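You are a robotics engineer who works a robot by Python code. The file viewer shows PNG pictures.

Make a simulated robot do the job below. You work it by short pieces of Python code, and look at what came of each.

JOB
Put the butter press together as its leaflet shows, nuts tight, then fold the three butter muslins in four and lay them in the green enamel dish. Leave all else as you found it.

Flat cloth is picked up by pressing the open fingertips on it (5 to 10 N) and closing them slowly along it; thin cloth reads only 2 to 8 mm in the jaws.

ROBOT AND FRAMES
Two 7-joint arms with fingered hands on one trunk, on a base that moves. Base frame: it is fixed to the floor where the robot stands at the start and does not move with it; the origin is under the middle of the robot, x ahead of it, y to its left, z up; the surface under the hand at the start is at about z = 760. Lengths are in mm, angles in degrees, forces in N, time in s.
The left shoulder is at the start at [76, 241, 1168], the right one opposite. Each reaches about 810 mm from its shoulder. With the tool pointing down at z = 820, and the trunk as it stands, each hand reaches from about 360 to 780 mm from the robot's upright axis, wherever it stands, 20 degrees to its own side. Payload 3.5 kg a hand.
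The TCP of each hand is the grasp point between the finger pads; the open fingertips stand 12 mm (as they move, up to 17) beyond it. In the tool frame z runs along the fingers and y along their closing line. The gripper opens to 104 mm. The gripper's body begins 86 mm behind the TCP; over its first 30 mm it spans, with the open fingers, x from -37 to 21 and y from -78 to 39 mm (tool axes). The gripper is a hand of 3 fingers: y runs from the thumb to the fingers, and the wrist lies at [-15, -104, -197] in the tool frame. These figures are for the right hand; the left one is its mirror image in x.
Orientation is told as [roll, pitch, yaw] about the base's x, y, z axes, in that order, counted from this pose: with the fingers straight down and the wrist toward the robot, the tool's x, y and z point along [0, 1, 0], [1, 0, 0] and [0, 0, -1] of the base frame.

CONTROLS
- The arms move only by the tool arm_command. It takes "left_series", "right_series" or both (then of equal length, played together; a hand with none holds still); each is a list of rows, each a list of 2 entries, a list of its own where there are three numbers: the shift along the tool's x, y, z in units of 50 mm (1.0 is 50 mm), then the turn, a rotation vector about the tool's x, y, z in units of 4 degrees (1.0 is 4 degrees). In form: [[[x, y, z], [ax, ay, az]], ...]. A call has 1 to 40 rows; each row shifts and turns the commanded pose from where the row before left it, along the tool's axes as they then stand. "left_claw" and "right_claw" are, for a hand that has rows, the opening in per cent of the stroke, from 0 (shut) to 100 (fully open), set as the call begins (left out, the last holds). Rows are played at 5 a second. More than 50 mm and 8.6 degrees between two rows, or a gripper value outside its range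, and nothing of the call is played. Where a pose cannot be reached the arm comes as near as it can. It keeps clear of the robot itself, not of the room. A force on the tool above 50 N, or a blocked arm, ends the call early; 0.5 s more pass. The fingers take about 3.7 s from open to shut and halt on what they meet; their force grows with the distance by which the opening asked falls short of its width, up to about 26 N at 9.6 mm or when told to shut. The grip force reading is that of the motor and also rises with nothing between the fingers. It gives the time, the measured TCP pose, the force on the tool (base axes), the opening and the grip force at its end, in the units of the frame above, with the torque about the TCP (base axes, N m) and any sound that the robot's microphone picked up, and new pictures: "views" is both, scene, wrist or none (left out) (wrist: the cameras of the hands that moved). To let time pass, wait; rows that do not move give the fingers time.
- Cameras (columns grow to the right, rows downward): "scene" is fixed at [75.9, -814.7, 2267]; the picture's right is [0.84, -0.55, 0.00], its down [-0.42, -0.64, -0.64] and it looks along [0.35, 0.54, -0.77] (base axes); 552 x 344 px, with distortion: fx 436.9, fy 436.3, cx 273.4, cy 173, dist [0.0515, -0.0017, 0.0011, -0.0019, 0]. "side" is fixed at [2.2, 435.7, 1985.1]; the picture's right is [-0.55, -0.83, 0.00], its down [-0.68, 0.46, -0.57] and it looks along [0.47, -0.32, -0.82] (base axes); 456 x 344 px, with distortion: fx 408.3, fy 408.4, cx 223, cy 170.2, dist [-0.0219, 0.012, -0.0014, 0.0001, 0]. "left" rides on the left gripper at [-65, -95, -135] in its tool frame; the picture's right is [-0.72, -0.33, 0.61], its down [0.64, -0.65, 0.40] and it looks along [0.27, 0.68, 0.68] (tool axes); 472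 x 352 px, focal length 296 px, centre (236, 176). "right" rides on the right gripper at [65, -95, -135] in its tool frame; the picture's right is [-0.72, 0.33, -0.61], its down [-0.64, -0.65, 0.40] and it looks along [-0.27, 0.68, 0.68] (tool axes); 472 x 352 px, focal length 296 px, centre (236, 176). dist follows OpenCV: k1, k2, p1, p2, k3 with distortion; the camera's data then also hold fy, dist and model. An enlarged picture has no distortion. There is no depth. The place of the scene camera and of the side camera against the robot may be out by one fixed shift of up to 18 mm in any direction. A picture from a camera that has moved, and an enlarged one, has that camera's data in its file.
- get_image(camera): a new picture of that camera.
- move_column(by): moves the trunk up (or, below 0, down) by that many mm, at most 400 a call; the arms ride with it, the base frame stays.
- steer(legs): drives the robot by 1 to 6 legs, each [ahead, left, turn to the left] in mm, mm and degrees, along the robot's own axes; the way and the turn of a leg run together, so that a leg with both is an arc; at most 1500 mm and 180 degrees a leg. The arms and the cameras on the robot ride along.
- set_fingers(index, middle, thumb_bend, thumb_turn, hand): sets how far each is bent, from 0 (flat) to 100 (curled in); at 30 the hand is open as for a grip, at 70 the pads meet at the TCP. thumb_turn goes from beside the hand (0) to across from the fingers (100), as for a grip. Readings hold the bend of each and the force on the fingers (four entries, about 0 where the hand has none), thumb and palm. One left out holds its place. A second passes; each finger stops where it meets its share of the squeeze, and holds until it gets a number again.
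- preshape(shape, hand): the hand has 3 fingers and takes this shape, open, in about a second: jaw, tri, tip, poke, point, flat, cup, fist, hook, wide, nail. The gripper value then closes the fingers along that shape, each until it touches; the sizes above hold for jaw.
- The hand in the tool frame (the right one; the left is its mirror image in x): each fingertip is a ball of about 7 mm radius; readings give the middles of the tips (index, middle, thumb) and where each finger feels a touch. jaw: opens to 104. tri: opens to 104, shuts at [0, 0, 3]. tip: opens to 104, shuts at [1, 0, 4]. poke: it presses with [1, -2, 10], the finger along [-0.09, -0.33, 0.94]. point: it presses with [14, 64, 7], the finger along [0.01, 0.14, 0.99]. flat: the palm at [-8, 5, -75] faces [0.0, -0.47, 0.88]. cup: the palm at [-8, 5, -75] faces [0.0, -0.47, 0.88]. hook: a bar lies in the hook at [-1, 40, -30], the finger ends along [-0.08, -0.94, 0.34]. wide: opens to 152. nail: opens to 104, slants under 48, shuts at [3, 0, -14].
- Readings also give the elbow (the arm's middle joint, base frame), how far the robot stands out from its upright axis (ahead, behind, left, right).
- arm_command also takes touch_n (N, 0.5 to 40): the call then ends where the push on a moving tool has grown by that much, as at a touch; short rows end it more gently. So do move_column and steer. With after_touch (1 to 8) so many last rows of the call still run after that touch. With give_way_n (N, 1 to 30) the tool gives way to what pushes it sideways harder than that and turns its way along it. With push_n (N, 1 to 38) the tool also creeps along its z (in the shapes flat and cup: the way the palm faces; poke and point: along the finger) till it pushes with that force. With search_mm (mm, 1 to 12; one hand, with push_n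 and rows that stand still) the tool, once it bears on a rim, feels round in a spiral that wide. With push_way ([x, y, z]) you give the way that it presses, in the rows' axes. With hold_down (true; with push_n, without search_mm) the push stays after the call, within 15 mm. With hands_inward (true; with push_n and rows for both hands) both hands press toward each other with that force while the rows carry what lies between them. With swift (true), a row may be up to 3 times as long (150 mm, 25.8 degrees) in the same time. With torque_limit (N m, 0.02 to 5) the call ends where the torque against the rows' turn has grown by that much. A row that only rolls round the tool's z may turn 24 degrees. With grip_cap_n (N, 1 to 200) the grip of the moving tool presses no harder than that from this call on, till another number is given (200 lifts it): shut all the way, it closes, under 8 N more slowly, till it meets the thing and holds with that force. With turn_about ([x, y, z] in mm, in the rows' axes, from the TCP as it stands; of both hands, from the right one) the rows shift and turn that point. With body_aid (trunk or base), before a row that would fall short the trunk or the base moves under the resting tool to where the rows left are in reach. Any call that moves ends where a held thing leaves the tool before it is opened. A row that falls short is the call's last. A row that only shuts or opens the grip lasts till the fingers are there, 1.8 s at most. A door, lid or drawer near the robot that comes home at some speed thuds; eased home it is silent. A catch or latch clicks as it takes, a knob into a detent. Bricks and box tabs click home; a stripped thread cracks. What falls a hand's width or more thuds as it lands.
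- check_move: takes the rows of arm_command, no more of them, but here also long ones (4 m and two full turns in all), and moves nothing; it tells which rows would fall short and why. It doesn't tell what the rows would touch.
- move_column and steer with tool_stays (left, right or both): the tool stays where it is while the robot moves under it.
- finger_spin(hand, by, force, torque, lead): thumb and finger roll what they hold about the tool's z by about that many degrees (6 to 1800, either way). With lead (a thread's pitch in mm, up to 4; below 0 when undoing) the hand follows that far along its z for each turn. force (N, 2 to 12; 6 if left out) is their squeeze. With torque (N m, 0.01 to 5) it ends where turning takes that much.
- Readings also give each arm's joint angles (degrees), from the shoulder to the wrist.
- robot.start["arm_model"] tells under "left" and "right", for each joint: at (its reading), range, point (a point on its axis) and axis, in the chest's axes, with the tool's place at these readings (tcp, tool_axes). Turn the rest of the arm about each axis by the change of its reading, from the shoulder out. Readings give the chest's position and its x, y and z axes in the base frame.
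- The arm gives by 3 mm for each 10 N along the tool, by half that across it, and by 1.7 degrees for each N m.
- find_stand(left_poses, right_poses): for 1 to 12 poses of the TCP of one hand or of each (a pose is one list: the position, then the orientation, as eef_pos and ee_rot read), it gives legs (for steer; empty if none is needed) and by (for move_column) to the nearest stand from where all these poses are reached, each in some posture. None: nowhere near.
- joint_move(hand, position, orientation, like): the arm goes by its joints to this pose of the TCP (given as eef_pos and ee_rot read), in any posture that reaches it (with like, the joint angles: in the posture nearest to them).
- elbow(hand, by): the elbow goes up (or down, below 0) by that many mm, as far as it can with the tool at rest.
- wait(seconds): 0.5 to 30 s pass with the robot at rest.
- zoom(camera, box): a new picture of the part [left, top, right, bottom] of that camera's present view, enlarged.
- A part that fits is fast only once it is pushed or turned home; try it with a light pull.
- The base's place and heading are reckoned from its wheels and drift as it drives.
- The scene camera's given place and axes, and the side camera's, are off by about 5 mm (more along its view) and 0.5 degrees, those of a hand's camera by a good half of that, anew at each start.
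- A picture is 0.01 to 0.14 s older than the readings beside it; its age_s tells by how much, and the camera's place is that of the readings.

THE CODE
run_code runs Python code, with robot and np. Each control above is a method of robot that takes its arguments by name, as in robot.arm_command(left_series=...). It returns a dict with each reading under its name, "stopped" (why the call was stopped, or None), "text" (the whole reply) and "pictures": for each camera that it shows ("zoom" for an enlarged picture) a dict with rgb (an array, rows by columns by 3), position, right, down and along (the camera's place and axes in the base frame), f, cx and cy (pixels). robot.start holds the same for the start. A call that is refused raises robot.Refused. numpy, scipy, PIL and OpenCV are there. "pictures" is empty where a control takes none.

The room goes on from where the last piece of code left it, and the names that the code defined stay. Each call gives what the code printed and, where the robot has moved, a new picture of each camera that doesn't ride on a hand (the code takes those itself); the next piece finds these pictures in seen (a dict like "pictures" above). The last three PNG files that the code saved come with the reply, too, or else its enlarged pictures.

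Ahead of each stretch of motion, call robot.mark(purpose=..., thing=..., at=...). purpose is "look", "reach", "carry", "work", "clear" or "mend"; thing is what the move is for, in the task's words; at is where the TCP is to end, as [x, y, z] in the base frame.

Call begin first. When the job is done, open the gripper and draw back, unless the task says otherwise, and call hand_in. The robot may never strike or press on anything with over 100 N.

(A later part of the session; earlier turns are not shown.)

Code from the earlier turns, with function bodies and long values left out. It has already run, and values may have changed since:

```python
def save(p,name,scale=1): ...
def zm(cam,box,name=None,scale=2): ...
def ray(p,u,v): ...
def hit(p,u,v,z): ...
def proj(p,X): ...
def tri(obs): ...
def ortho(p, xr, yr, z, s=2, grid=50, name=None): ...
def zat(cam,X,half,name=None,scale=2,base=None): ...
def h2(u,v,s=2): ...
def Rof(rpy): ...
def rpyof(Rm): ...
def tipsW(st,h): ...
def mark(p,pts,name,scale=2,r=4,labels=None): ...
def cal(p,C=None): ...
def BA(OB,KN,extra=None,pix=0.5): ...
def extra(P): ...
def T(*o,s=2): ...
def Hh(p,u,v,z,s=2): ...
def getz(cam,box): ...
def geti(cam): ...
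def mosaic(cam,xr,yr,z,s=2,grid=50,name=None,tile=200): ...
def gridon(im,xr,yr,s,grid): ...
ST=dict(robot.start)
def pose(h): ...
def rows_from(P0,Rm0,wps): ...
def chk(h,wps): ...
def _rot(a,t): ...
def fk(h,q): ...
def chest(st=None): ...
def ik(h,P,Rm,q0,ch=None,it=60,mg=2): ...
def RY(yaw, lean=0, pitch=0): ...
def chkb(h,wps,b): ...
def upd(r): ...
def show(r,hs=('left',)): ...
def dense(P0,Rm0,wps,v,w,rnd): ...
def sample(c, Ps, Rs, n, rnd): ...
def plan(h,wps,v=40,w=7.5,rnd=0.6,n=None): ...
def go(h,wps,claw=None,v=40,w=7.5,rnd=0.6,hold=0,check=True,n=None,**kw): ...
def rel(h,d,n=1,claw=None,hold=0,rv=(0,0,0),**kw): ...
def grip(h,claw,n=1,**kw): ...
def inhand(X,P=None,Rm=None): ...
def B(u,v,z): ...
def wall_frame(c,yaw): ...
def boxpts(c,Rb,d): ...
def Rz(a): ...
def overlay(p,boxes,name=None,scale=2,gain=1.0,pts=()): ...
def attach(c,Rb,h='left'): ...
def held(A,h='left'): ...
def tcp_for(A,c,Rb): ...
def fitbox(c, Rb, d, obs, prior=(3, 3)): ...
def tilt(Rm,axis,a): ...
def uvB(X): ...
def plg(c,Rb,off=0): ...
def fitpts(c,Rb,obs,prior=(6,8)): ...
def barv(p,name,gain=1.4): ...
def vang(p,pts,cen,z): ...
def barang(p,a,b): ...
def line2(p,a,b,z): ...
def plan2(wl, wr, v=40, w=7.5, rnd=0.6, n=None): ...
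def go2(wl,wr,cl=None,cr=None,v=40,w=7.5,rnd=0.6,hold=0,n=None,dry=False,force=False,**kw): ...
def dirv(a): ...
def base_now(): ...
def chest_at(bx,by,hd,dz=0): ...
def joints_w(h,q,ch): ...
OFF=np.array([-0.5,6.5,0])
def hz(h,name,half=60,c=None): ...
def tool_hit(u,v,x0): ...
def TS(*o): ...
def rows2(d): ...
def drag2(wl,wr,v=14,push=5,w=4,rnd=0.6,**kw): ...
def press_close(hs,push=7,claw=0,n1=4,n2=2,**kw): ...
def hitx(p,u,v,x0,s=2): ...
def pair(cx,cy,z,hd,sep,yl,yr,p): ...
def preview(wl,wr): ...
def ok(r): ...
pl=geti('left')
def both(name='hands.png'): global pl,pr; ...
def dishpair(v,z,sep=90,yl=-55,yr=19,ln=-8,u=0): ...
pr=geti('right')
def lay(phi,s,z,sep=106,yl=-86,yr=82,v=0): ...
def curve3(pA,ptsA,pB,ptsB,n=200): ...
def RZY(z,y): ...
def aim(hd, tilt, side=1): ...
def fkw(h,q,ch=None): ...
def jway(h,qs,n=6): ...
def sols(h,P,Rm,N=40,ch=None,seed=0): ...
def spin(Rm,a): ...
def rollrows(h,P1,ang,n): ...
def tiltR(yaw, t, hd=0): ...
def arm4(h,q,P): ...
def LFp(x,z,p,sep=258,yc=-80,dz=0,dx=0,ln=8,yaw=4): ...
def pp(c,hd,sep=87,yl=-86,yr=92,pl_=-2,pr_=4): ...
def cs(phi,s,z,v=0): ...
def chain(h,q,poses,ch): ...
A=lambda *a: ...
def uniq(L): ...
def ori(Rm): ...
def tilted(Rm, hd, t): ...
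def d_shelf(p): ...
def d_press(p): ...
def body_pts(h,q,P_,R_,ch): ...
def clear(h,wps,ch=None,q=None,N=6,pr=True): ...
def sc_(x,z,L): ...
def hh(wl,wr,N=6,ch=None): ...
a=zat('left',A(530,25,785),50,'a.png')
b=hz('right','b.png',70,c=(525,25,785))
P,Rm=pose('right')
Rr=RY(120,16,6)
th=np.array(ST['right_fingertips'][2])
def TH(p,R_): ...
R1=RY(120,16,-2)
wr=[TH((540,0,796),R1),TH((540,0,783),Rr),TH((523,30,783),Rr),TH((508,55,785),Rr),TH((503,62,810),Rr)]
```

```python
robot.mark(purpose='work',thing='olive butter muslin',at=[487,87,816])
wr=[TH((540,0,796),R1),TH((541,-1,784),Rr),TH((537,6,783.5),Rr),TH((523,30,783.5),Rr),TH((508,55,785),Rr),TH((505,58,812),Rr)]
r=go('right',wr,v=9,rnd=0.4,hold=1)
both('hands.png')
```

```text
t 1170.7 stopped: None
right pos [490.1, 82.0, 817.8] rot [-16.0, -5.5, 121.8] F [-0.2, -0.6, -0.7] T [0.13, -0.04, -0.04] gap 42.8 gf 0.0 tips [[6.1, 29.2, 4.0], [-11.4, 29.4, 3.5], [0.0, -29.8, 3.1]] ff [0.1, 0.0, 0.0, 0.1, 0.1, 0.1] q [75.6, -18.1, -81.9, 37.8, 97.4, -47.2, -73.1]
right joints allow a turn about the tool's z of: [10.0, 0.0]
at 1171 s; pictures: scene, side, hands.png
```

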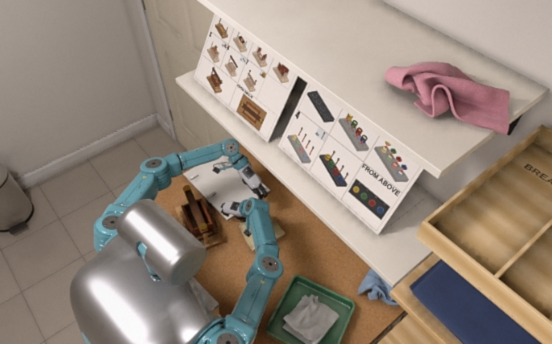

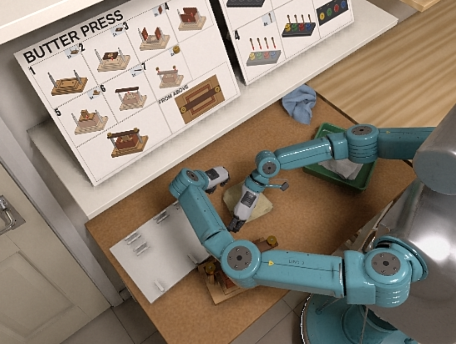

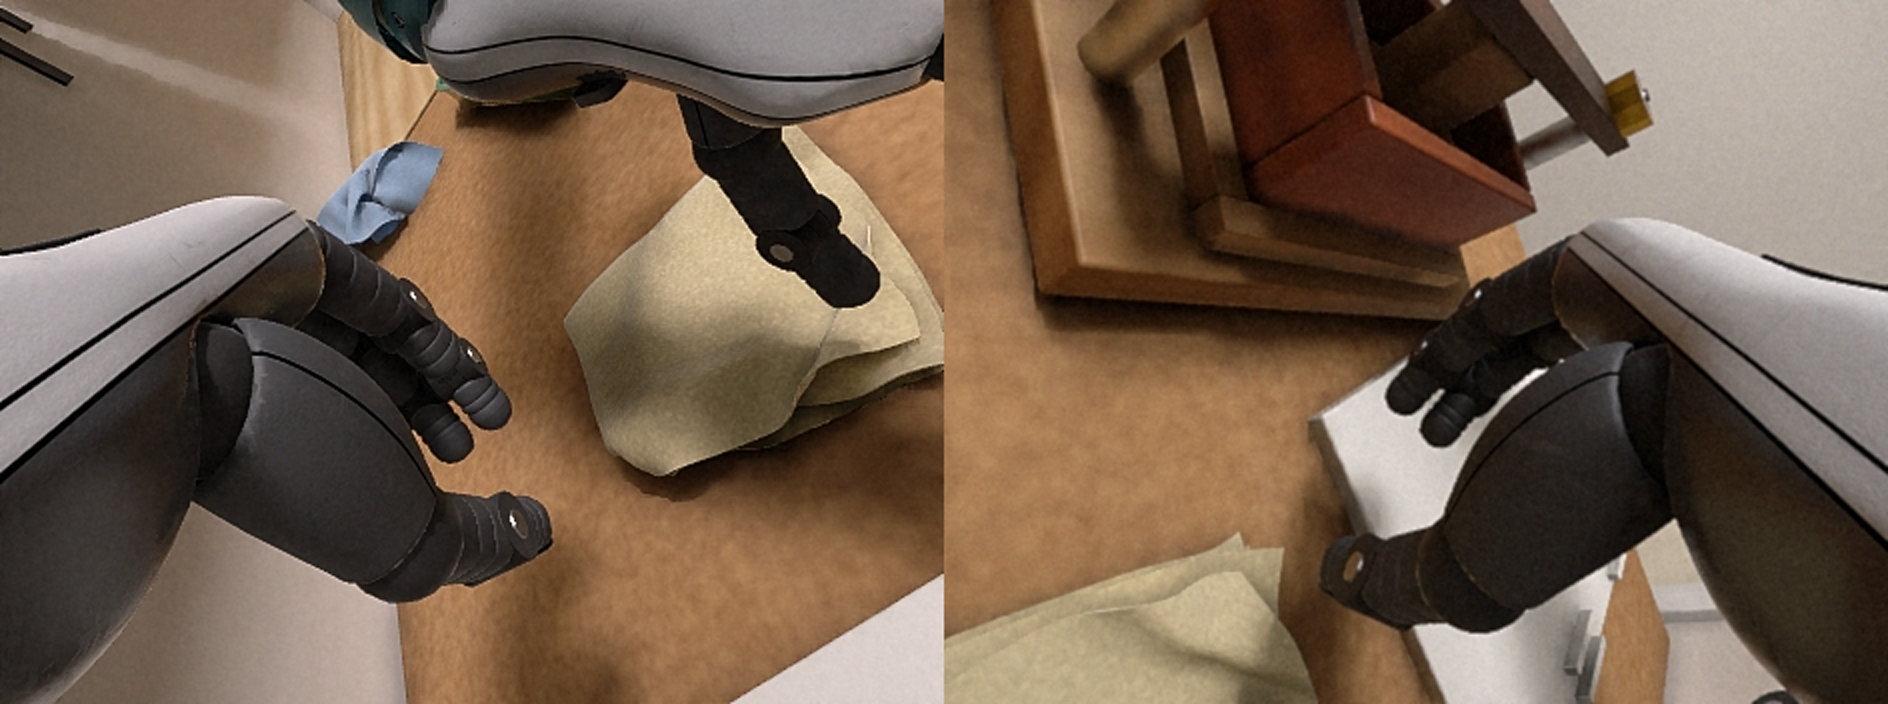

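```python
a=zat('left',A(515,40,780),60,'a.png'); a['cam']='left'
b=hz('right','b.png',65,c=(520,35,775))
p2=zat('side',A(560,0,780),40,'sd.png'); p2['cam']='side'
```

```text
at 1171 s; pictures: a.png, b.png, sd.png
```

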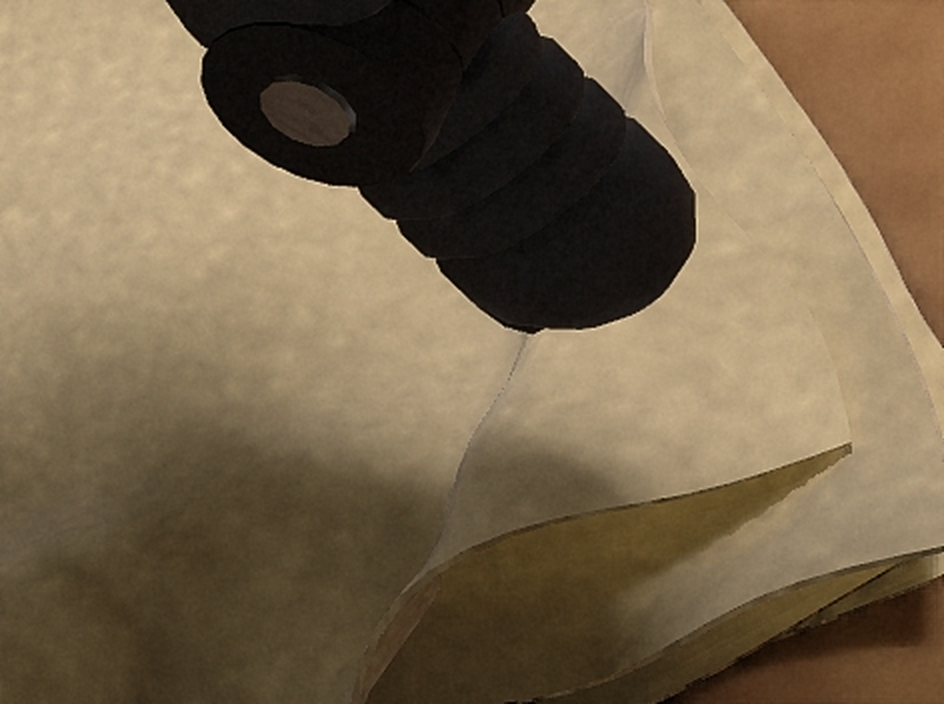

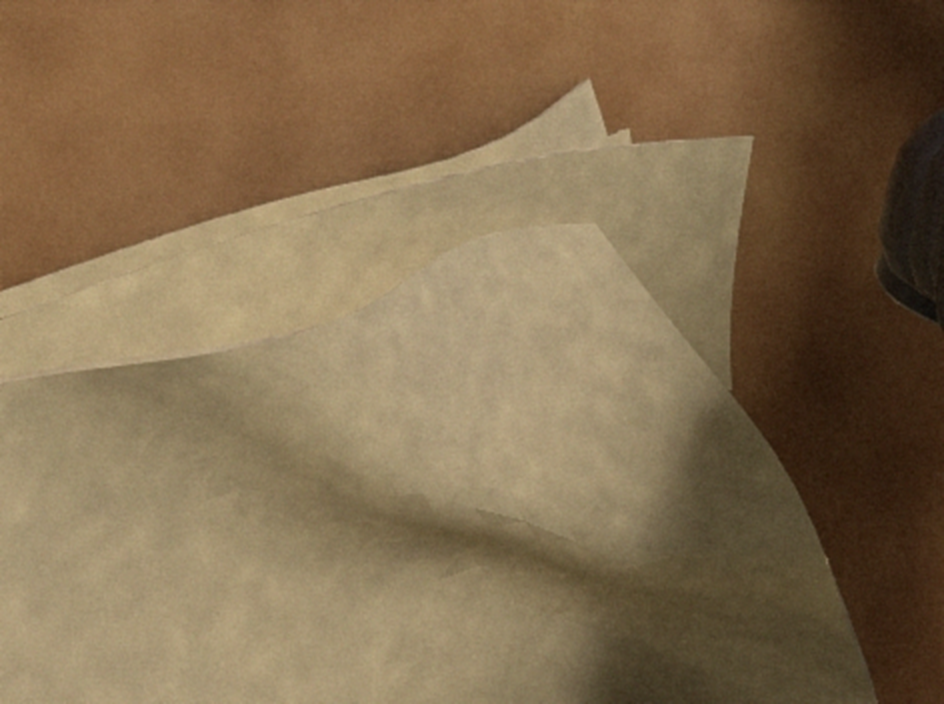

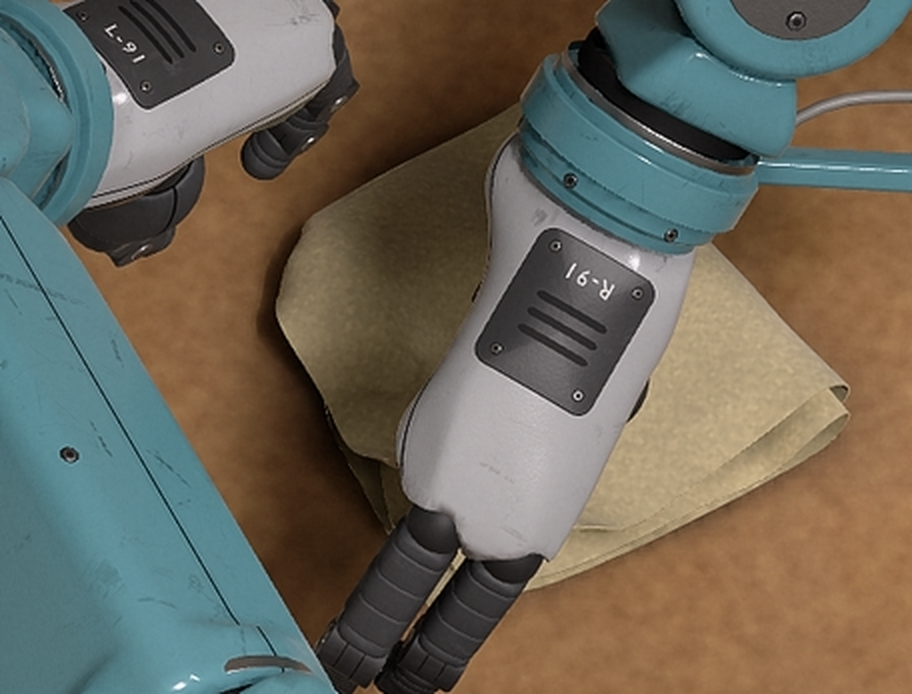

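```python
(Pl,Rl),(Pr,Rr)=pp((556,-52,822),-3,sep=90)
print(Pl,Pr,ori(Rl),ori(Rr))
wl=[(A(600,85,882),RY(-80,-12,8)),(A(560,70,880),RY(-84,-6,4)),(A(512,0,860),RY(-88,0,0)),(Pl,Rl)]
wr=[(A(497,30,848),RY(112,12,4)),(A(550,-75,862),RY(98,4,4)),(A(600,-75,850),Rr),(Pr,Rr)]
clear('left',wl); clear('right',wr); hh(wl,wr); go2(wl,wr,v=35,dry=True);
```

```text
[511.1 -49.6 822. ] [600.9 -54.4 822. ] [-0.0, 2.0, -89.0] [0.0, -4.0, 89.0]
left {'err': (0.1, [511.0, -50.0, 822.0]), 'shelf': (76, 'wrist', [560.0, 70.0, 880.0]), 'press': (69, 'cam', [511.0, -50.0, 822.0]), 'low': (105, 'knuckle', [511.0, -50.0, 822.0])} [ 80.  32. -87.  81. 105. -61. -62.]
right {'err': (0.2, [558.0, -75.0, 860.0]), 'shelf': (94, 'wrist', [550.0, -75.0, 862.0]), 'press': (41, 'knuckle', [491.0, 73.0, 823.0]), 'low': (107, 'knuckle', [491.0, 73.0, 823.0])} [ 79.   4. -83.  51.  97. -47. -41.]
hand-hand (17, 'finger', 'finger', 2, np.float64(0.5))
ok 12 rows
at 1171 s; pictures: scene, side
```

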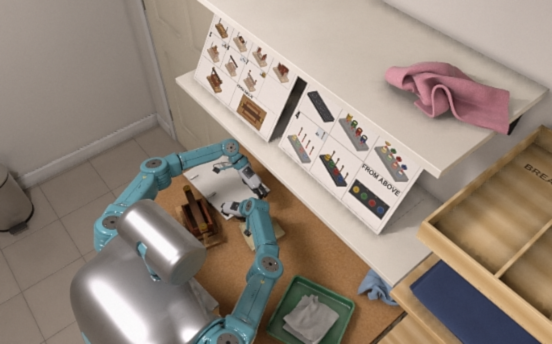

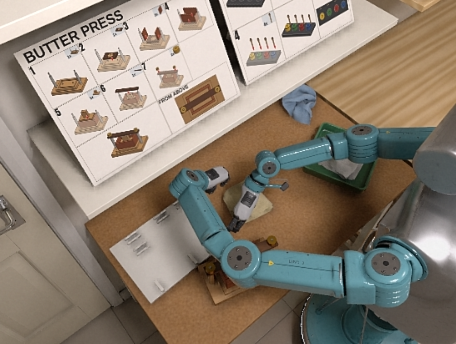

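```python
wl=[(A(598,87,882),RY(-80,-12,8)),(A(545,80,880),RY(-84,-6,4)),(A(508,15,860),RY(-88,0,0)),(Pl,Rl)]
wr=[(A(502,25,848),RY(112,12,4)),(A(578,-65,860),RY(98,4,4)),(A(604,-68,848),Rr),(Pr,Rr)]
clear('left',wl); clear('right',wr); hh(wl,wr)
robot.mark(purpose='reach',thing='olive butter muslin',at=[511,-50,775])
r=go2(wl,wr,cl=43,cr=38,v=32,hold=1)
both('hands.png')
p1=zat('scene',A(560,-20,780),45,'sc.png'); p1['cam']='scene'
p2=zat('side',A(560,-20,780),55,'sd.png'); p2['cam']='side'
```

```text
left {'err': (0.2, [509.0, -7.0, 847.0]), 'shelf': (76, 'wrist', [545.0, 80.0, 880.0]), 'press': (69, 'cam', [511.0, -50.0, 822.0]), 'low': (105, 'knuckle', [511.0, -50.0, 822.0])} [ 80.  32. -86.  81. 105. -61. -62.]
right {'err': (0.1, [582.0, -66.0, 858.0]), 'shelf': (96, 'wrist', [578.0, -65.0, 860.0]), 'press': (42, 'knuckle', [492.0, 72.0, 823.0]), 'low': (107, 'knuckle', [492.0, 72.0, 823.0])} [ 79.   4. -83.  51.  97. -48. -41.]
hand-hand (18, 'hand', 'hand', 3, np.float64(1.0))
t 1173.8 stopped: None
left pos [510.8, -49.0, 820.9] rot [0.1, 2.5, -88.8] F [-0.2, 0.3, 0.3] T [-0.01, -0.04, -0.01] gap 43.9 gf 0.1 tips [[-6.1, 30.1, 4.0], [10.5, 29.9, 4.0], [0.3, -29.7, 3.1]] ff [0.0, 0.0, 0.1, 0.1, 0.1, 0.1] q [79.1, 31.6, -85.4, 81.5, 103.8, -61.7, -60.8]
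right pos [600.5, -54.0, 820.8] rot [0.3, -4.0, 88.9] F [0.7, 0.0, -0.1] T [0.01, 0.07, 0.07] gap 41.0 gf 0.2 tips [[6.5, 26.5, 3.4], [-11.0, 27.0, 4.4], [-0.1, -27.4, 3.0]] ff [0.0, 0.2, 0.0, 0.1, 0.0, 0.0] q [79.3, 4.2, -83.6, 50.6, 97.9, -47.3, -41.7]
left joints allow a turn about the tool's z of: [90.0, -170.0] | right joints allow a turn about the tool's z of: [10.0, -20.0]
elbows [290.0, 193.0, 1071.0] [451.0, -394.0, 1062.0]
at 1174 s; pictures: scene, side, hands.png, sc.png, sd.png
```

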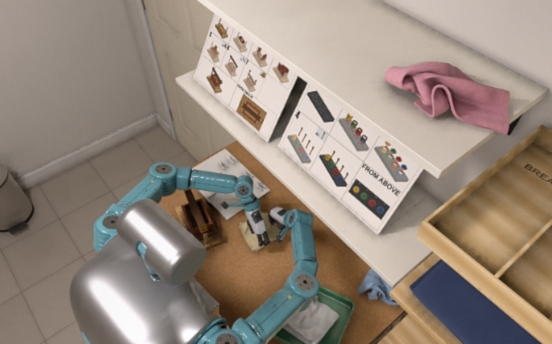

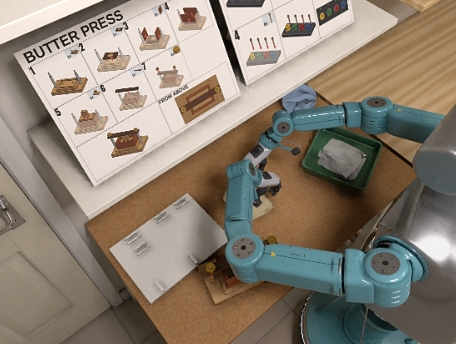

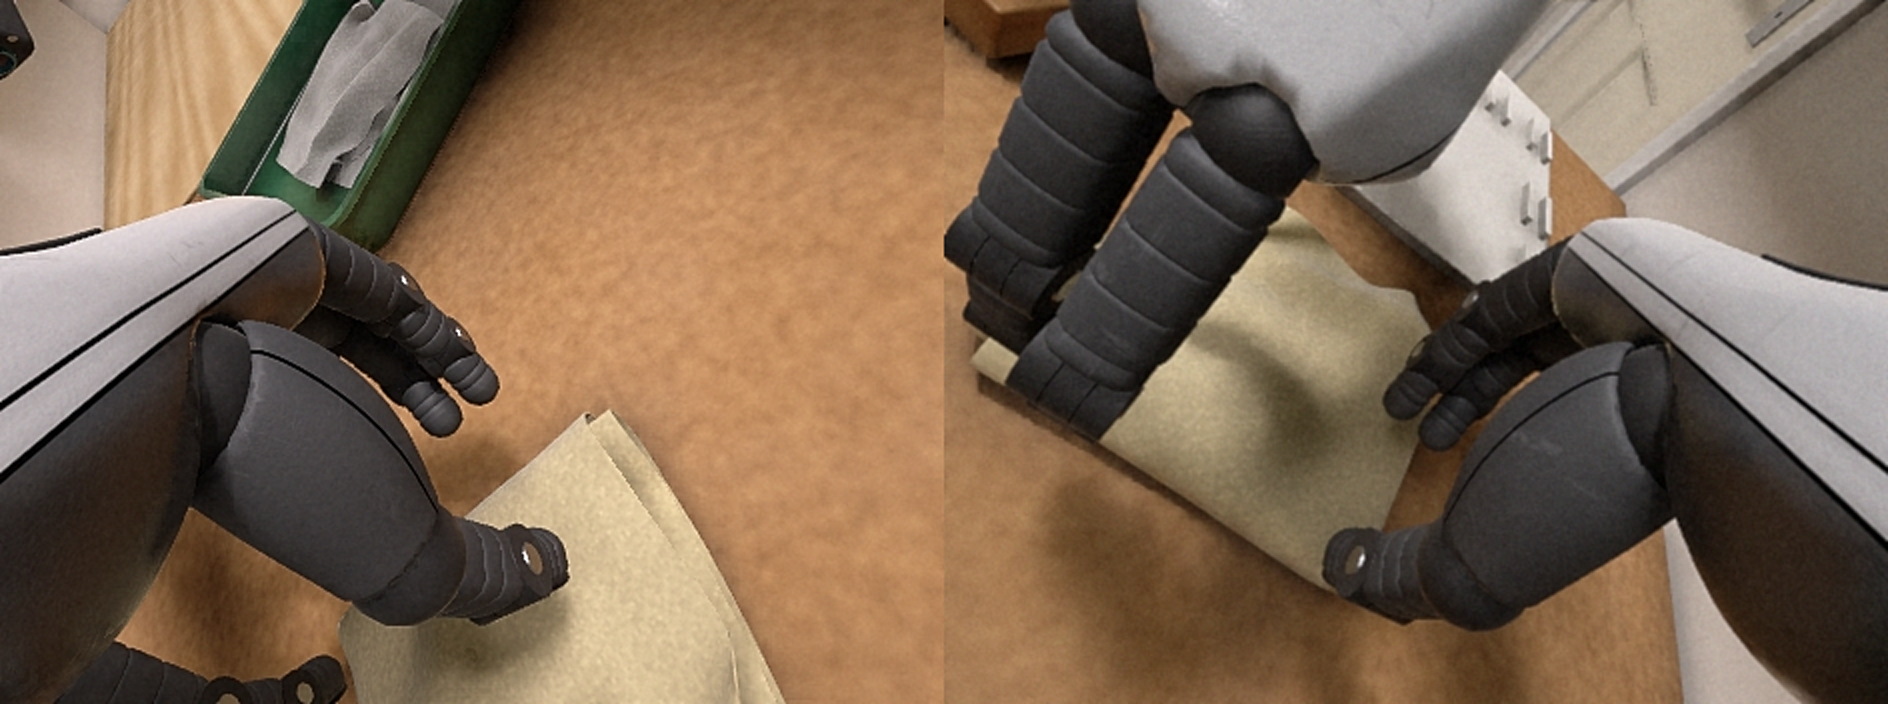

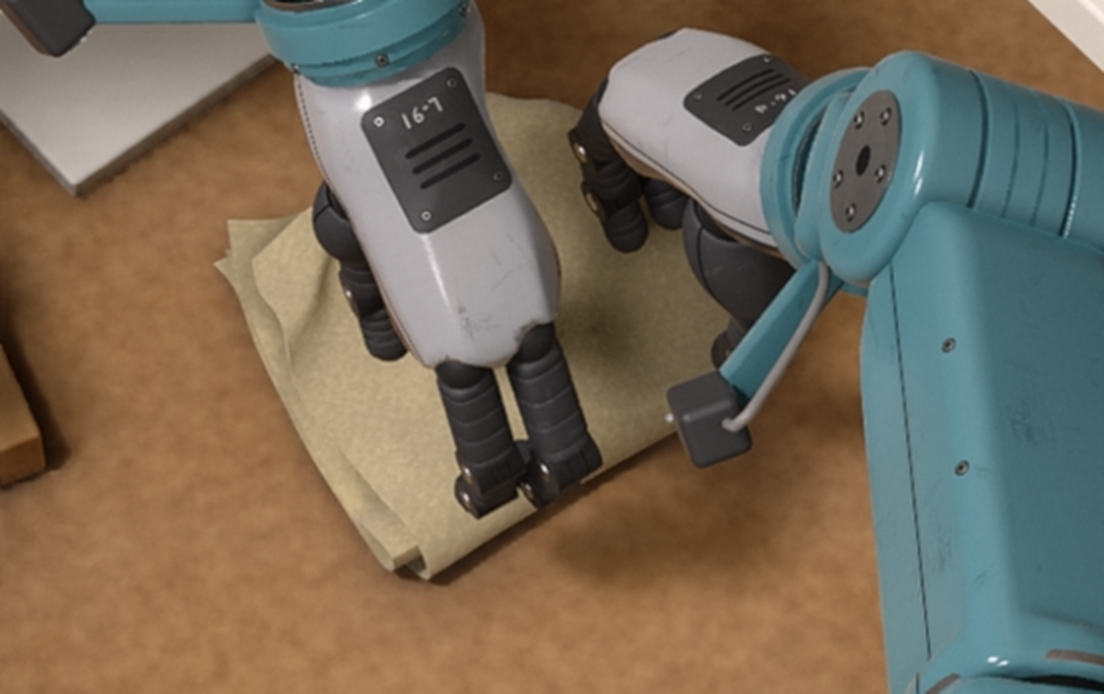

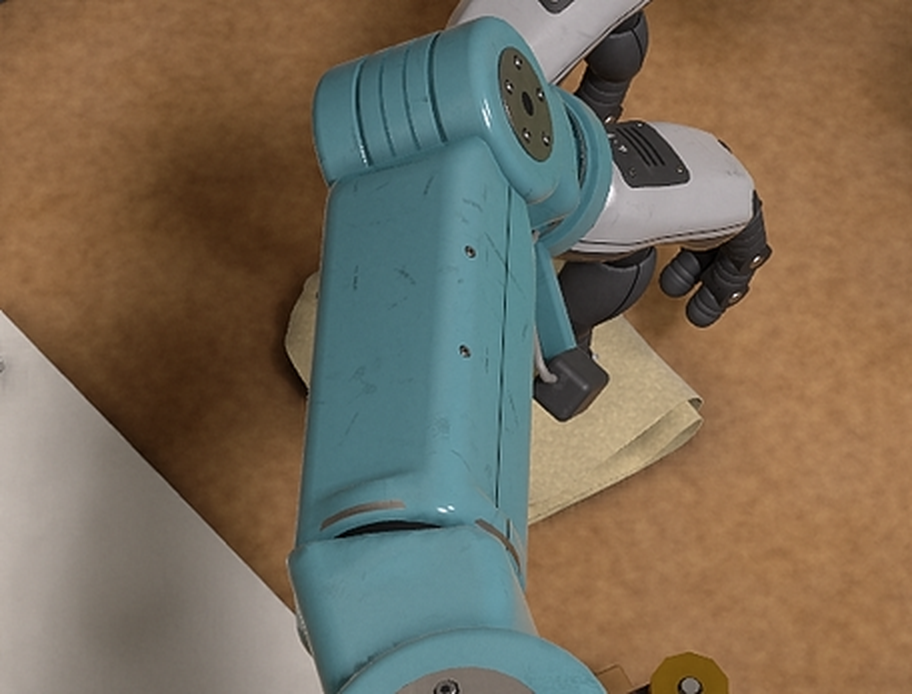

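```python
print('B nose near',TS((p1,428,579),(p2,704,400)),TS((pl,586,413),(p1,428,579)))
print('T nose near',TS((p1,392,571),(p2,703,422)))
print([Hh(pl,u,v,770).round() for u,v in [(586,413),(520,468),(470,510),(342,622)]])
print([Hh(pr,u-944,v,766).round() for u,v in [(1105,445),(1200,505),(1322,586)]], [Hh(pr,u-944,v,772).round() for u,v in [(1385,520),(1420,450)]])
print([(Hh(p1,u,v,766)+OFF).round() for u,v in [(535,512),(600,478),(672,437)]])
```

```text
B nose near (array([491.2, -76. , 771.7]), array([0.7, 0.7])) (array([491.2, -75.1, 769.3]), array([0., 0.]))
T nose near (array([482.6, -68.5, 773.7]), array([0.5, 0.5]))
[array([491., -75., 770.]), array([524., -73., 770.]), array([551., -72., 770.]), array([629., -66., 770.])]
[array([534., -70., 766.]), array([568., -69., 766.]), array([619., -69., 766.])] [array([630., -36., 772.]), array([634.,   3., 772.])]
[array([533., -72., 766.]), array([557., -73., 766.]), array([584., -73., 766.])]
at 1174 s; pictures: none, as the robot has not moved
```

```python
Rl=RY(-88,0,-3); Rr=RY(92,0,5)
r=go2([(A(511,-53,795),Rl),(A(511,-53,777),Rl)],[(A(601,-52,795),Rr),(A(601,-52,777),Rr)],v=16)
if r:
    r=press_close(('left','right'),push=4,n1=4,n2=9)
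    a=hz('left','l1.png',80); b=hz('right','r1.png',80)
    p1=zat('scene',A(555,-50,780),35,'sc.png'); p1['cam']='scene'
```

```text
t 1175.3 stopped: None
left pos [511.1, -52.8, 777.1] rot [-0.3, 2.7, -88.3] F [0.1, 0.1, 0.1] T [0.06, 0.0, 0.0] gap 43.9 gf 0.0 tips [[-6.1, 30.1, 4.0], [10.5, 29.9, 4.0], [0.3, -29.7, 3.1]] ff [0.0, 0.0, 0.1, 0.1, 0.0, 0.1] q [75.8, 29.0, -87.4, 76.4, 103.4, -58.2, -64.2]
right pos [600.1, -51.9, 777.4] rot [-0.1, -4.9, 92.2] F [0.1, 0.5, 0.9] T [-0.12, -0.03, 0.03] gap 41.0 gf 0.1 tips [[6.5, 26.5, 3.4], [-11.0, 27.0, 4.4], [-0.1, -27.4, 3.0]] ff [0.0, 0.1, 0.0, 0.0, 0.0, 0.0] q [74.4, -1.1, -79.7, 38.5, 100.9, -47.9, -56.7]
left joints allow a turn about the tool's z of: [80.0, -170.0] | right joints allow a turn about the tool's z of: [10.0, 0.0]
elbows [292.0, 181.0, 1052.0] [435.0, -370.0, 1039.0]
t 1176.6 stopped: None
left pos [510.7, -53.2, 772.4] rot [-0.2, 2.6, -88.4] F [0.1, 0.3, 2.8] T [0.02, -0.05, 0.02] gap 44.1 gf 0.0 tips [[-6.2, 28.5, 4.0], [10.5, 29.9, 4.0], [0.3, -29.7, 3.1]] ff [1.6, 0.1, 0.0, 0.0, 0.0, 0.0] q [75.1, 28.7, -87.3, 75.7, 103.3, -58.0, -65.0]
right pos [601.2, -51.7, 774.5] rot [-0.2, -4.8, 92.1] F [0.0, -0.4, 5.8] T [-0.21, 0.02, 0.03] gap 40.0 gf 0.0 tips [[6.5, 26.5, 3.4], [-11.0, 27.0, 4.4], [0.3, -27.1, 2.9]] ff [0.1, 0.1, 0.1, 0.0, 5.4, 0.0] q [74.2, -2.1, -79.3, 36.3, 101.2, -48.2, -58.1]
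left_mean force: [-0.1, 0.23, 1.26] | left_touch: [[-10.0, 31.1, 12.1], -, -] | right_mean force: [-0.04, 0.23, 2.14] | right_touch: [-, -, [4.2, -30.3, 12.0]] | left joints allow a turn about the tool's z of: [80.0, -170.0] | right joints allow a turn about the tool's z of: [10.0, 0.0]
t 1181.1 stopped: None
left pos [511.2, -53.2, 773.0] rot [-0.1, 2.8, -88.3] F [-0.4, 0.7, 3.3] T [-0.02, -0.18, 0.1] gap 0.0 gf 11.6 tips [[-5.4, 4.1, 3.7], [10.7, 4.1, 3.4], [0.1, -12.2, 3.3]] ff [0.1, 0.1, 0.0, 0.0, 0.0, 0.1] q [75.2, 28.6, -87.3, 75.7, 103.1, -58.0, -64.8]
right pos [600.0, -51.5, 773.8] rot [0.1, -5.2, 92.1] F [-2.3, -0.5, 5.2] T [-0.2, 0.03, 0.04] gap 0.0 gf 12.5 tips [[4.3, 2.7, 4.0], [-11.4, 2.2, 4.0], [3.0, -12.3, 2.9]] ff [0.1, 0.1, 0.0, 0.1, 2.5, 0.1] q [73.8, -1.9, -78.8, 36.4, 101.4, -48.1, -58.5]
left_mean force: [-0.52, 0.35, 3.8] | right_mean force: [-0.07, 0.34, 3.67] | right_touch: [-, -, [5.5, -16.2, 12.0]] | left joints allow a turn about the tool's z of: [70.0, -170.0] | right joints allow a turn about the tool's z of: [10.0, 0.0]
at 1181 s; pictures: scene, side, l1.png, r1.png, sc.png
```

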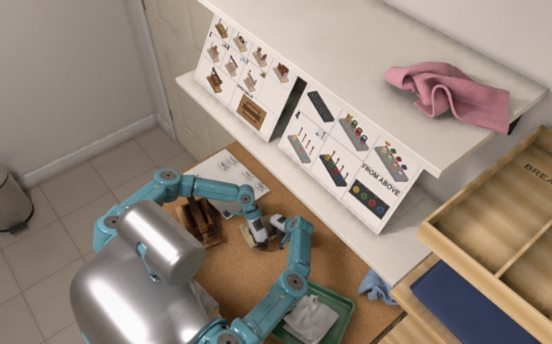

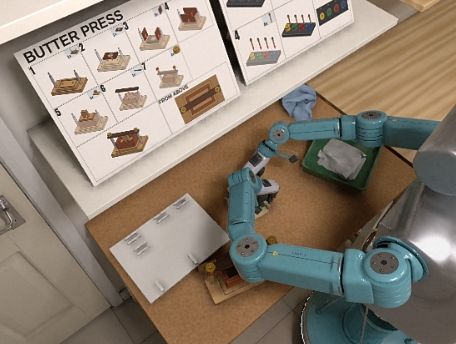

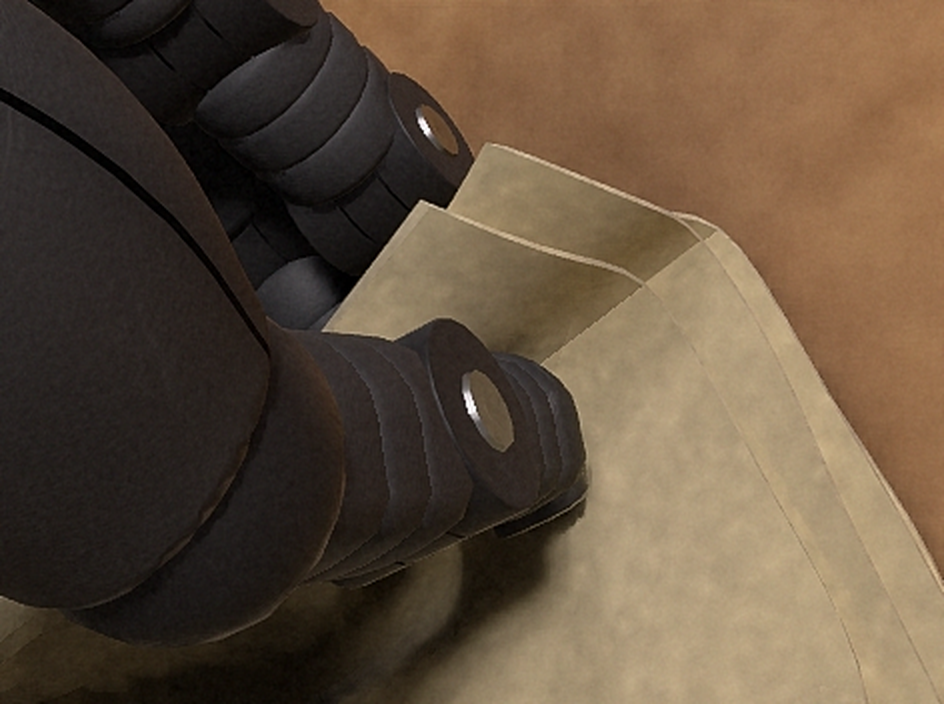

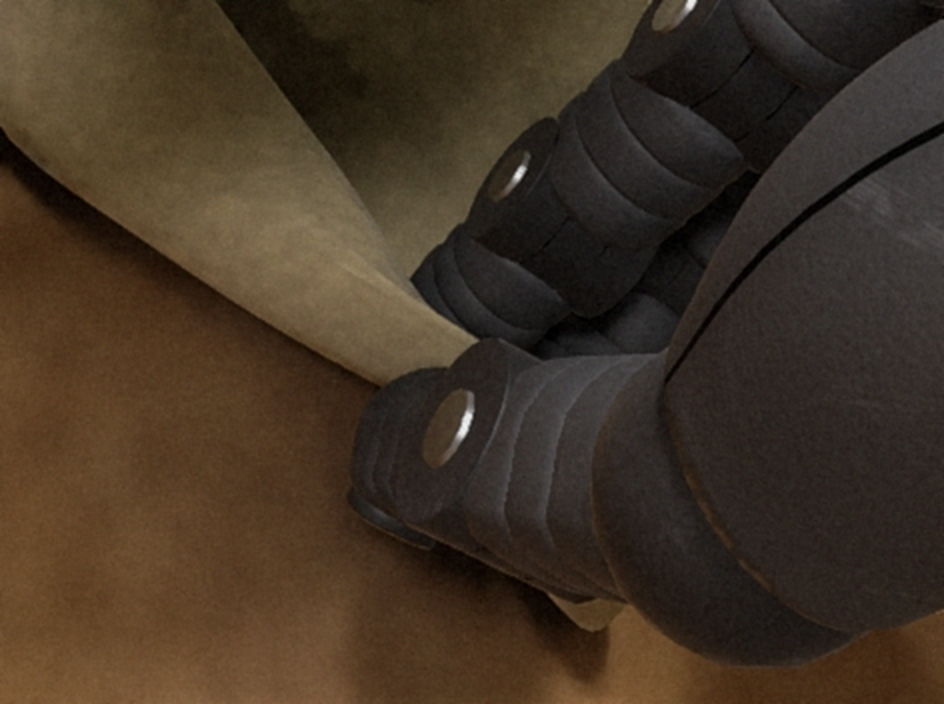

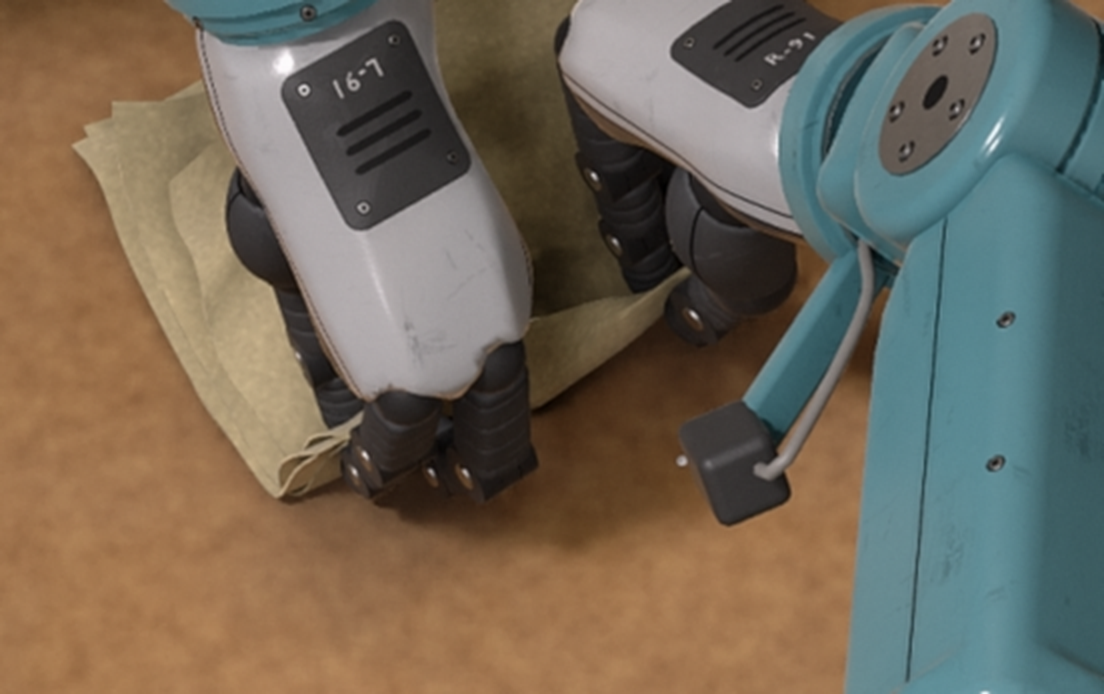

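```python
m=mosaic('side',(340,680),(-580,-230),782,s=2.4,name='m1.png')
m=mosaic('scene',(340,680),(-580,-230),782,s=2.4,name='m2.png')
print(base_now())
```

```text
[  45.  -243.    12.8]
at 1181 s; pictures: m1.png, m2.png
```

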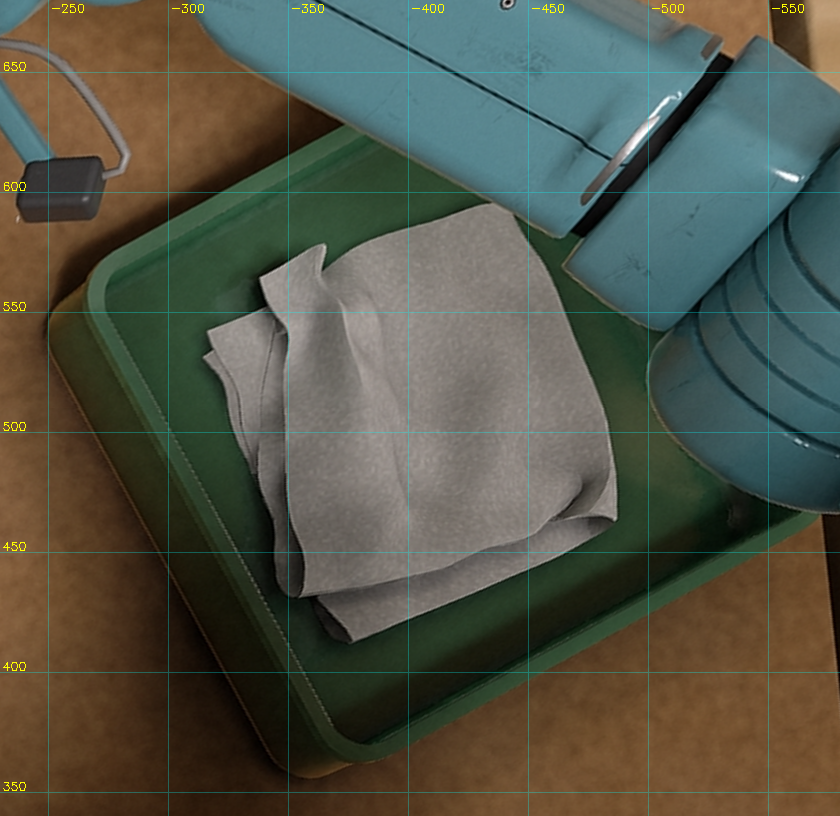

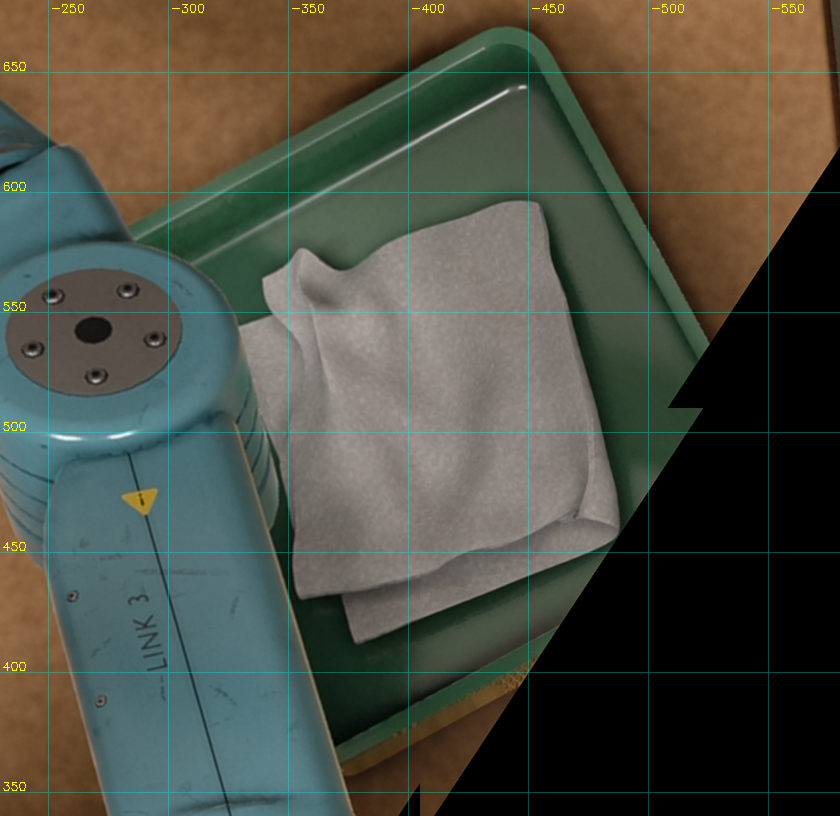

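```python
def PP(c,hd,ll=0,lr=0,dl=0,dr=0):
    c=np.array(c,float)
    return (c-dirv(hd)*44.5,RY(-89+hd+dl,ll,-3)),(c+dirv(hd)*44.5,RY(91+hd+dr,lr,5))
path=[((555,-62,792),1),((548,-110,815),3),((530,-190,845),8),((508,-290,862),12),((505,-370,858),13),((513,-415,838),13),((518,-436,815),13),((519,-441,803),13)]
for ll,dl in [(0,0),(-8,-10),(-10,-20)]:
    W=[PP(c,hd,ll*min(1,i/3),0,dl*min(1,i/3),0) for i,(c,hd) in enumerate(path)]
    wl=[w[0] for w in W]; wr=[w[1] for w in W]
    print(ll,dl); clear('left',wl); clear('right',wr); hh(wl,wr); go2(wl,wr,v=25,dry=True)
```

```text
0 0
left {'err': (66.5, [476.0, -451.0, 803.0]), 'shelf': (110, 'wrist', [482.0, -213.0, 848.0]), 'press': (49, 'cam', [511.0, -55.0, 776.0]), 'low': (44, 'knuckle', [476.0, -451.0, 803.0])} [ 67. -21. -83.  53.  60. -55.  -9.]
right {'err': (0.2, [595.0, -92.0, 807.0]), 'shelf': (97, 'wrist', [552.0, -281.0, 862.0]), 'press': (172, 'finger', [600.0, -53.0, 777.0]), 'low': (48, 'knuckle', [562.0, -431.0, 803.0])} [ 65.  60. -74.  83. 119. -65. -85.]
hand-hand (17, 'hand', 'hand', 0, np.float64(0.17))
CHECK: ['left hand would fall short: row 19, 20 (row 19: joint 2 at its end (1 is at the shoulder); short by 19.0 mm and 0.0 degrees; no clear posture reaches the last pose from here; it does with the base 0.0 mm ahead and -200.0 to the left; it does with the tool turned by [-15.0, -26.0, -1.0] degrees about the base axes; with body_aid the robot looks for a place from which the rows are in reach)']
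-8 -10
left {'err': (64.6, [476.0, -451.0, 803.0]), 'shelf': (113, 'wrist', [486.0, -196.0, 845.0]), 'press': (49, 'cam', [511.0, -55.0, 776.0]), 'low': (44, 'knuckle', [476.0, -451.0, 803.0])} [ 66. -21. -82.  56.  56. -56. -19.]
right {'err': (0.2, [595.0, -92.0, 807.0]), 'shelf': (97, 'wrist', [552.0, -281.0, 862.0]), 'press': (172, 'finger', [600.0, -53.0, 777.0]), 'low': (48, 'knuckle', [562.0, -431.0, 803.0])} [ 65.  60. -74.  83. 119. -65. -85.]
hand-hand (17, 'hand', 'hand', 0, np.float64(0.17))
CHECK: ['left hand would fall short: row 19, 20 (row 19: joint 2 at its end (1 is at the shoulder); short by 16.0 mm and 0.0 degrees; no clear posture reaches the last pose from here; it does with the base 0.0 mm ahead and -200.0 to the left; it does with the tool turned by [2.0, -30.0, -2.0] degrees about the base axes; with body_aid the robot looks for a place from which the rows are in reach)']
-10 -20
left {'err': (63.6, [476.0, -451.0, 803.0]), 'shelf': (111, 'wrist', [482.0, -213.0, 848.0]), 'press': (49, 'cam', [511.0, -55.0, 776.0]), 'low': (44, 'knuckle', [476.0, -451.0, 803.0])} [ 68. -21. -84.  54.  65. -54. -32.]
right {'err': (0.2, [595.0, -92.0, 807.0]), 'shelf': (97, 'wrist', [552.0, -281.0, 862.0]), 'press': (172, 'finger', [600.0, -53.0, 777.0]), 'low': (48, 'knuckle', [562.0, -431.0, 803.0])} [ 65.  60. -74.  83. 119. -65. -85.]
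hand-hand (17, 'hand', 'hand', 0, np.float64(0.17))
CHECK: ['left hand would fall short: row 19, 20 (row 19: joint 2 at its end (1 is at the shoulder); short by 18.0 mm and 0.0 degrees; no clear posture reaches the last pose from here; it does with the base 0.0 mm ahead and -200.0 to the left; it does with the tool turned by [-3.0, -30.0, -2.0] degrees about the base axes; with body_aid the robot looks for a place from which the rows are in reach)']
at 1181 s; pictures: scene, side
```

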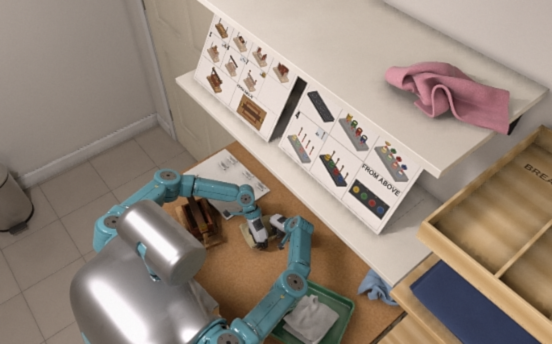

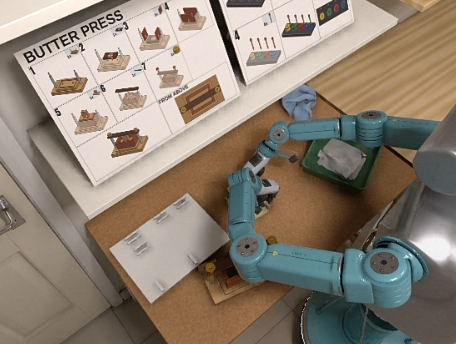

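```python
path1=[((555,-60,790),1),((548,-108,812),3),((535,-160,832),6),((518,-215,848),10)]
W=[PP(c,hd) for c,hd in path1]; wl=[w[0] for w in W]; wr=[w[1] for w in W]
clear('left',wl); clear('right',wr)
robot.mark(purpose='carry',thing='olive butter muslin',at=[476,-451,803])
r=go2(wl,wr,v=22,hold=1)
both('hands.png')
p1=zat('scene',A(530,-170,800),45,'sc.png'); p1['cam']='scene'
p2=zat('side',A(530,-170,800),55,'sd.png'); p2['cam']='side'
```

```text
left {'err': (0.1, [509.0, -69.0, 794.0]), 'shelf': (115, 'wrist', [477.0, -213.0, 845.0]), 'press': (49, 'cam', [511.0, -54.0, 776.0]), 'low': (58, 'knuckle', [511.0, -54.0, 776.0])} [ 85.  15. -93.  94.  84. -51. -15.]
right {'err': (0.2, [595.0, -90.0, 805.0]), 'shelf': (110, 'wrist', [562.0, -207.0, 848.0]), 'press': (172, 'finger', [600.0, -53.0, 776.0]), 'low': (63, 'knuckle', [600.0, -53.0, 776.0])} [ 76.  35. -79.  85. 103. -55. -50.]
t 1184.0 stopped: None
left pos [474.7, -222.4, 845.5] rot [0.1, 3.0, -79.0] F [1.2, 0.1, -0.3] T [0.02, 0.06, -0.02] gap 0.0 gf 12.1 tips [[-5.4, 4.1, 3.7], [10.7, 4.1, 3.4], [-0.2, -10.4, 2.9]] ff [0.1, 0.0, 0.0, 0.1, 0.0, 0.0] q [83.8, 14.7, -92.2, 93.7, 82.7, -51.7, -14.8]
right pos [561.9, -206.6, 846.6] rot [0.0, -4.7, 100.9] F [-0.2, 0.9, 0.3] T [-0.12, 0.08, 0.08] gap 0.0 gf 11.9 tips [[5.2, 2.7, 4.7], [-11.4, 2.2, 4.0], [3.0, -12.3, 2.9]] ff [0.0, 0.0, 0.1, 0.0, 0.0, 0.1] q [76.3, 34.7, -79.1, 85.4, 101.9, -55.3, -49.5]
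left joints allow a turn about the tool's z of: [80.0, -160.0] | right joints allow a turn about the tool's z of: [80.0, -120.0]
elbows [340.0, 118.0, 1080.0] [446.0, -554.0, 1063.0]
at 1184 s; pictures: scene, side, hands.png, sc.png, sd.png
```

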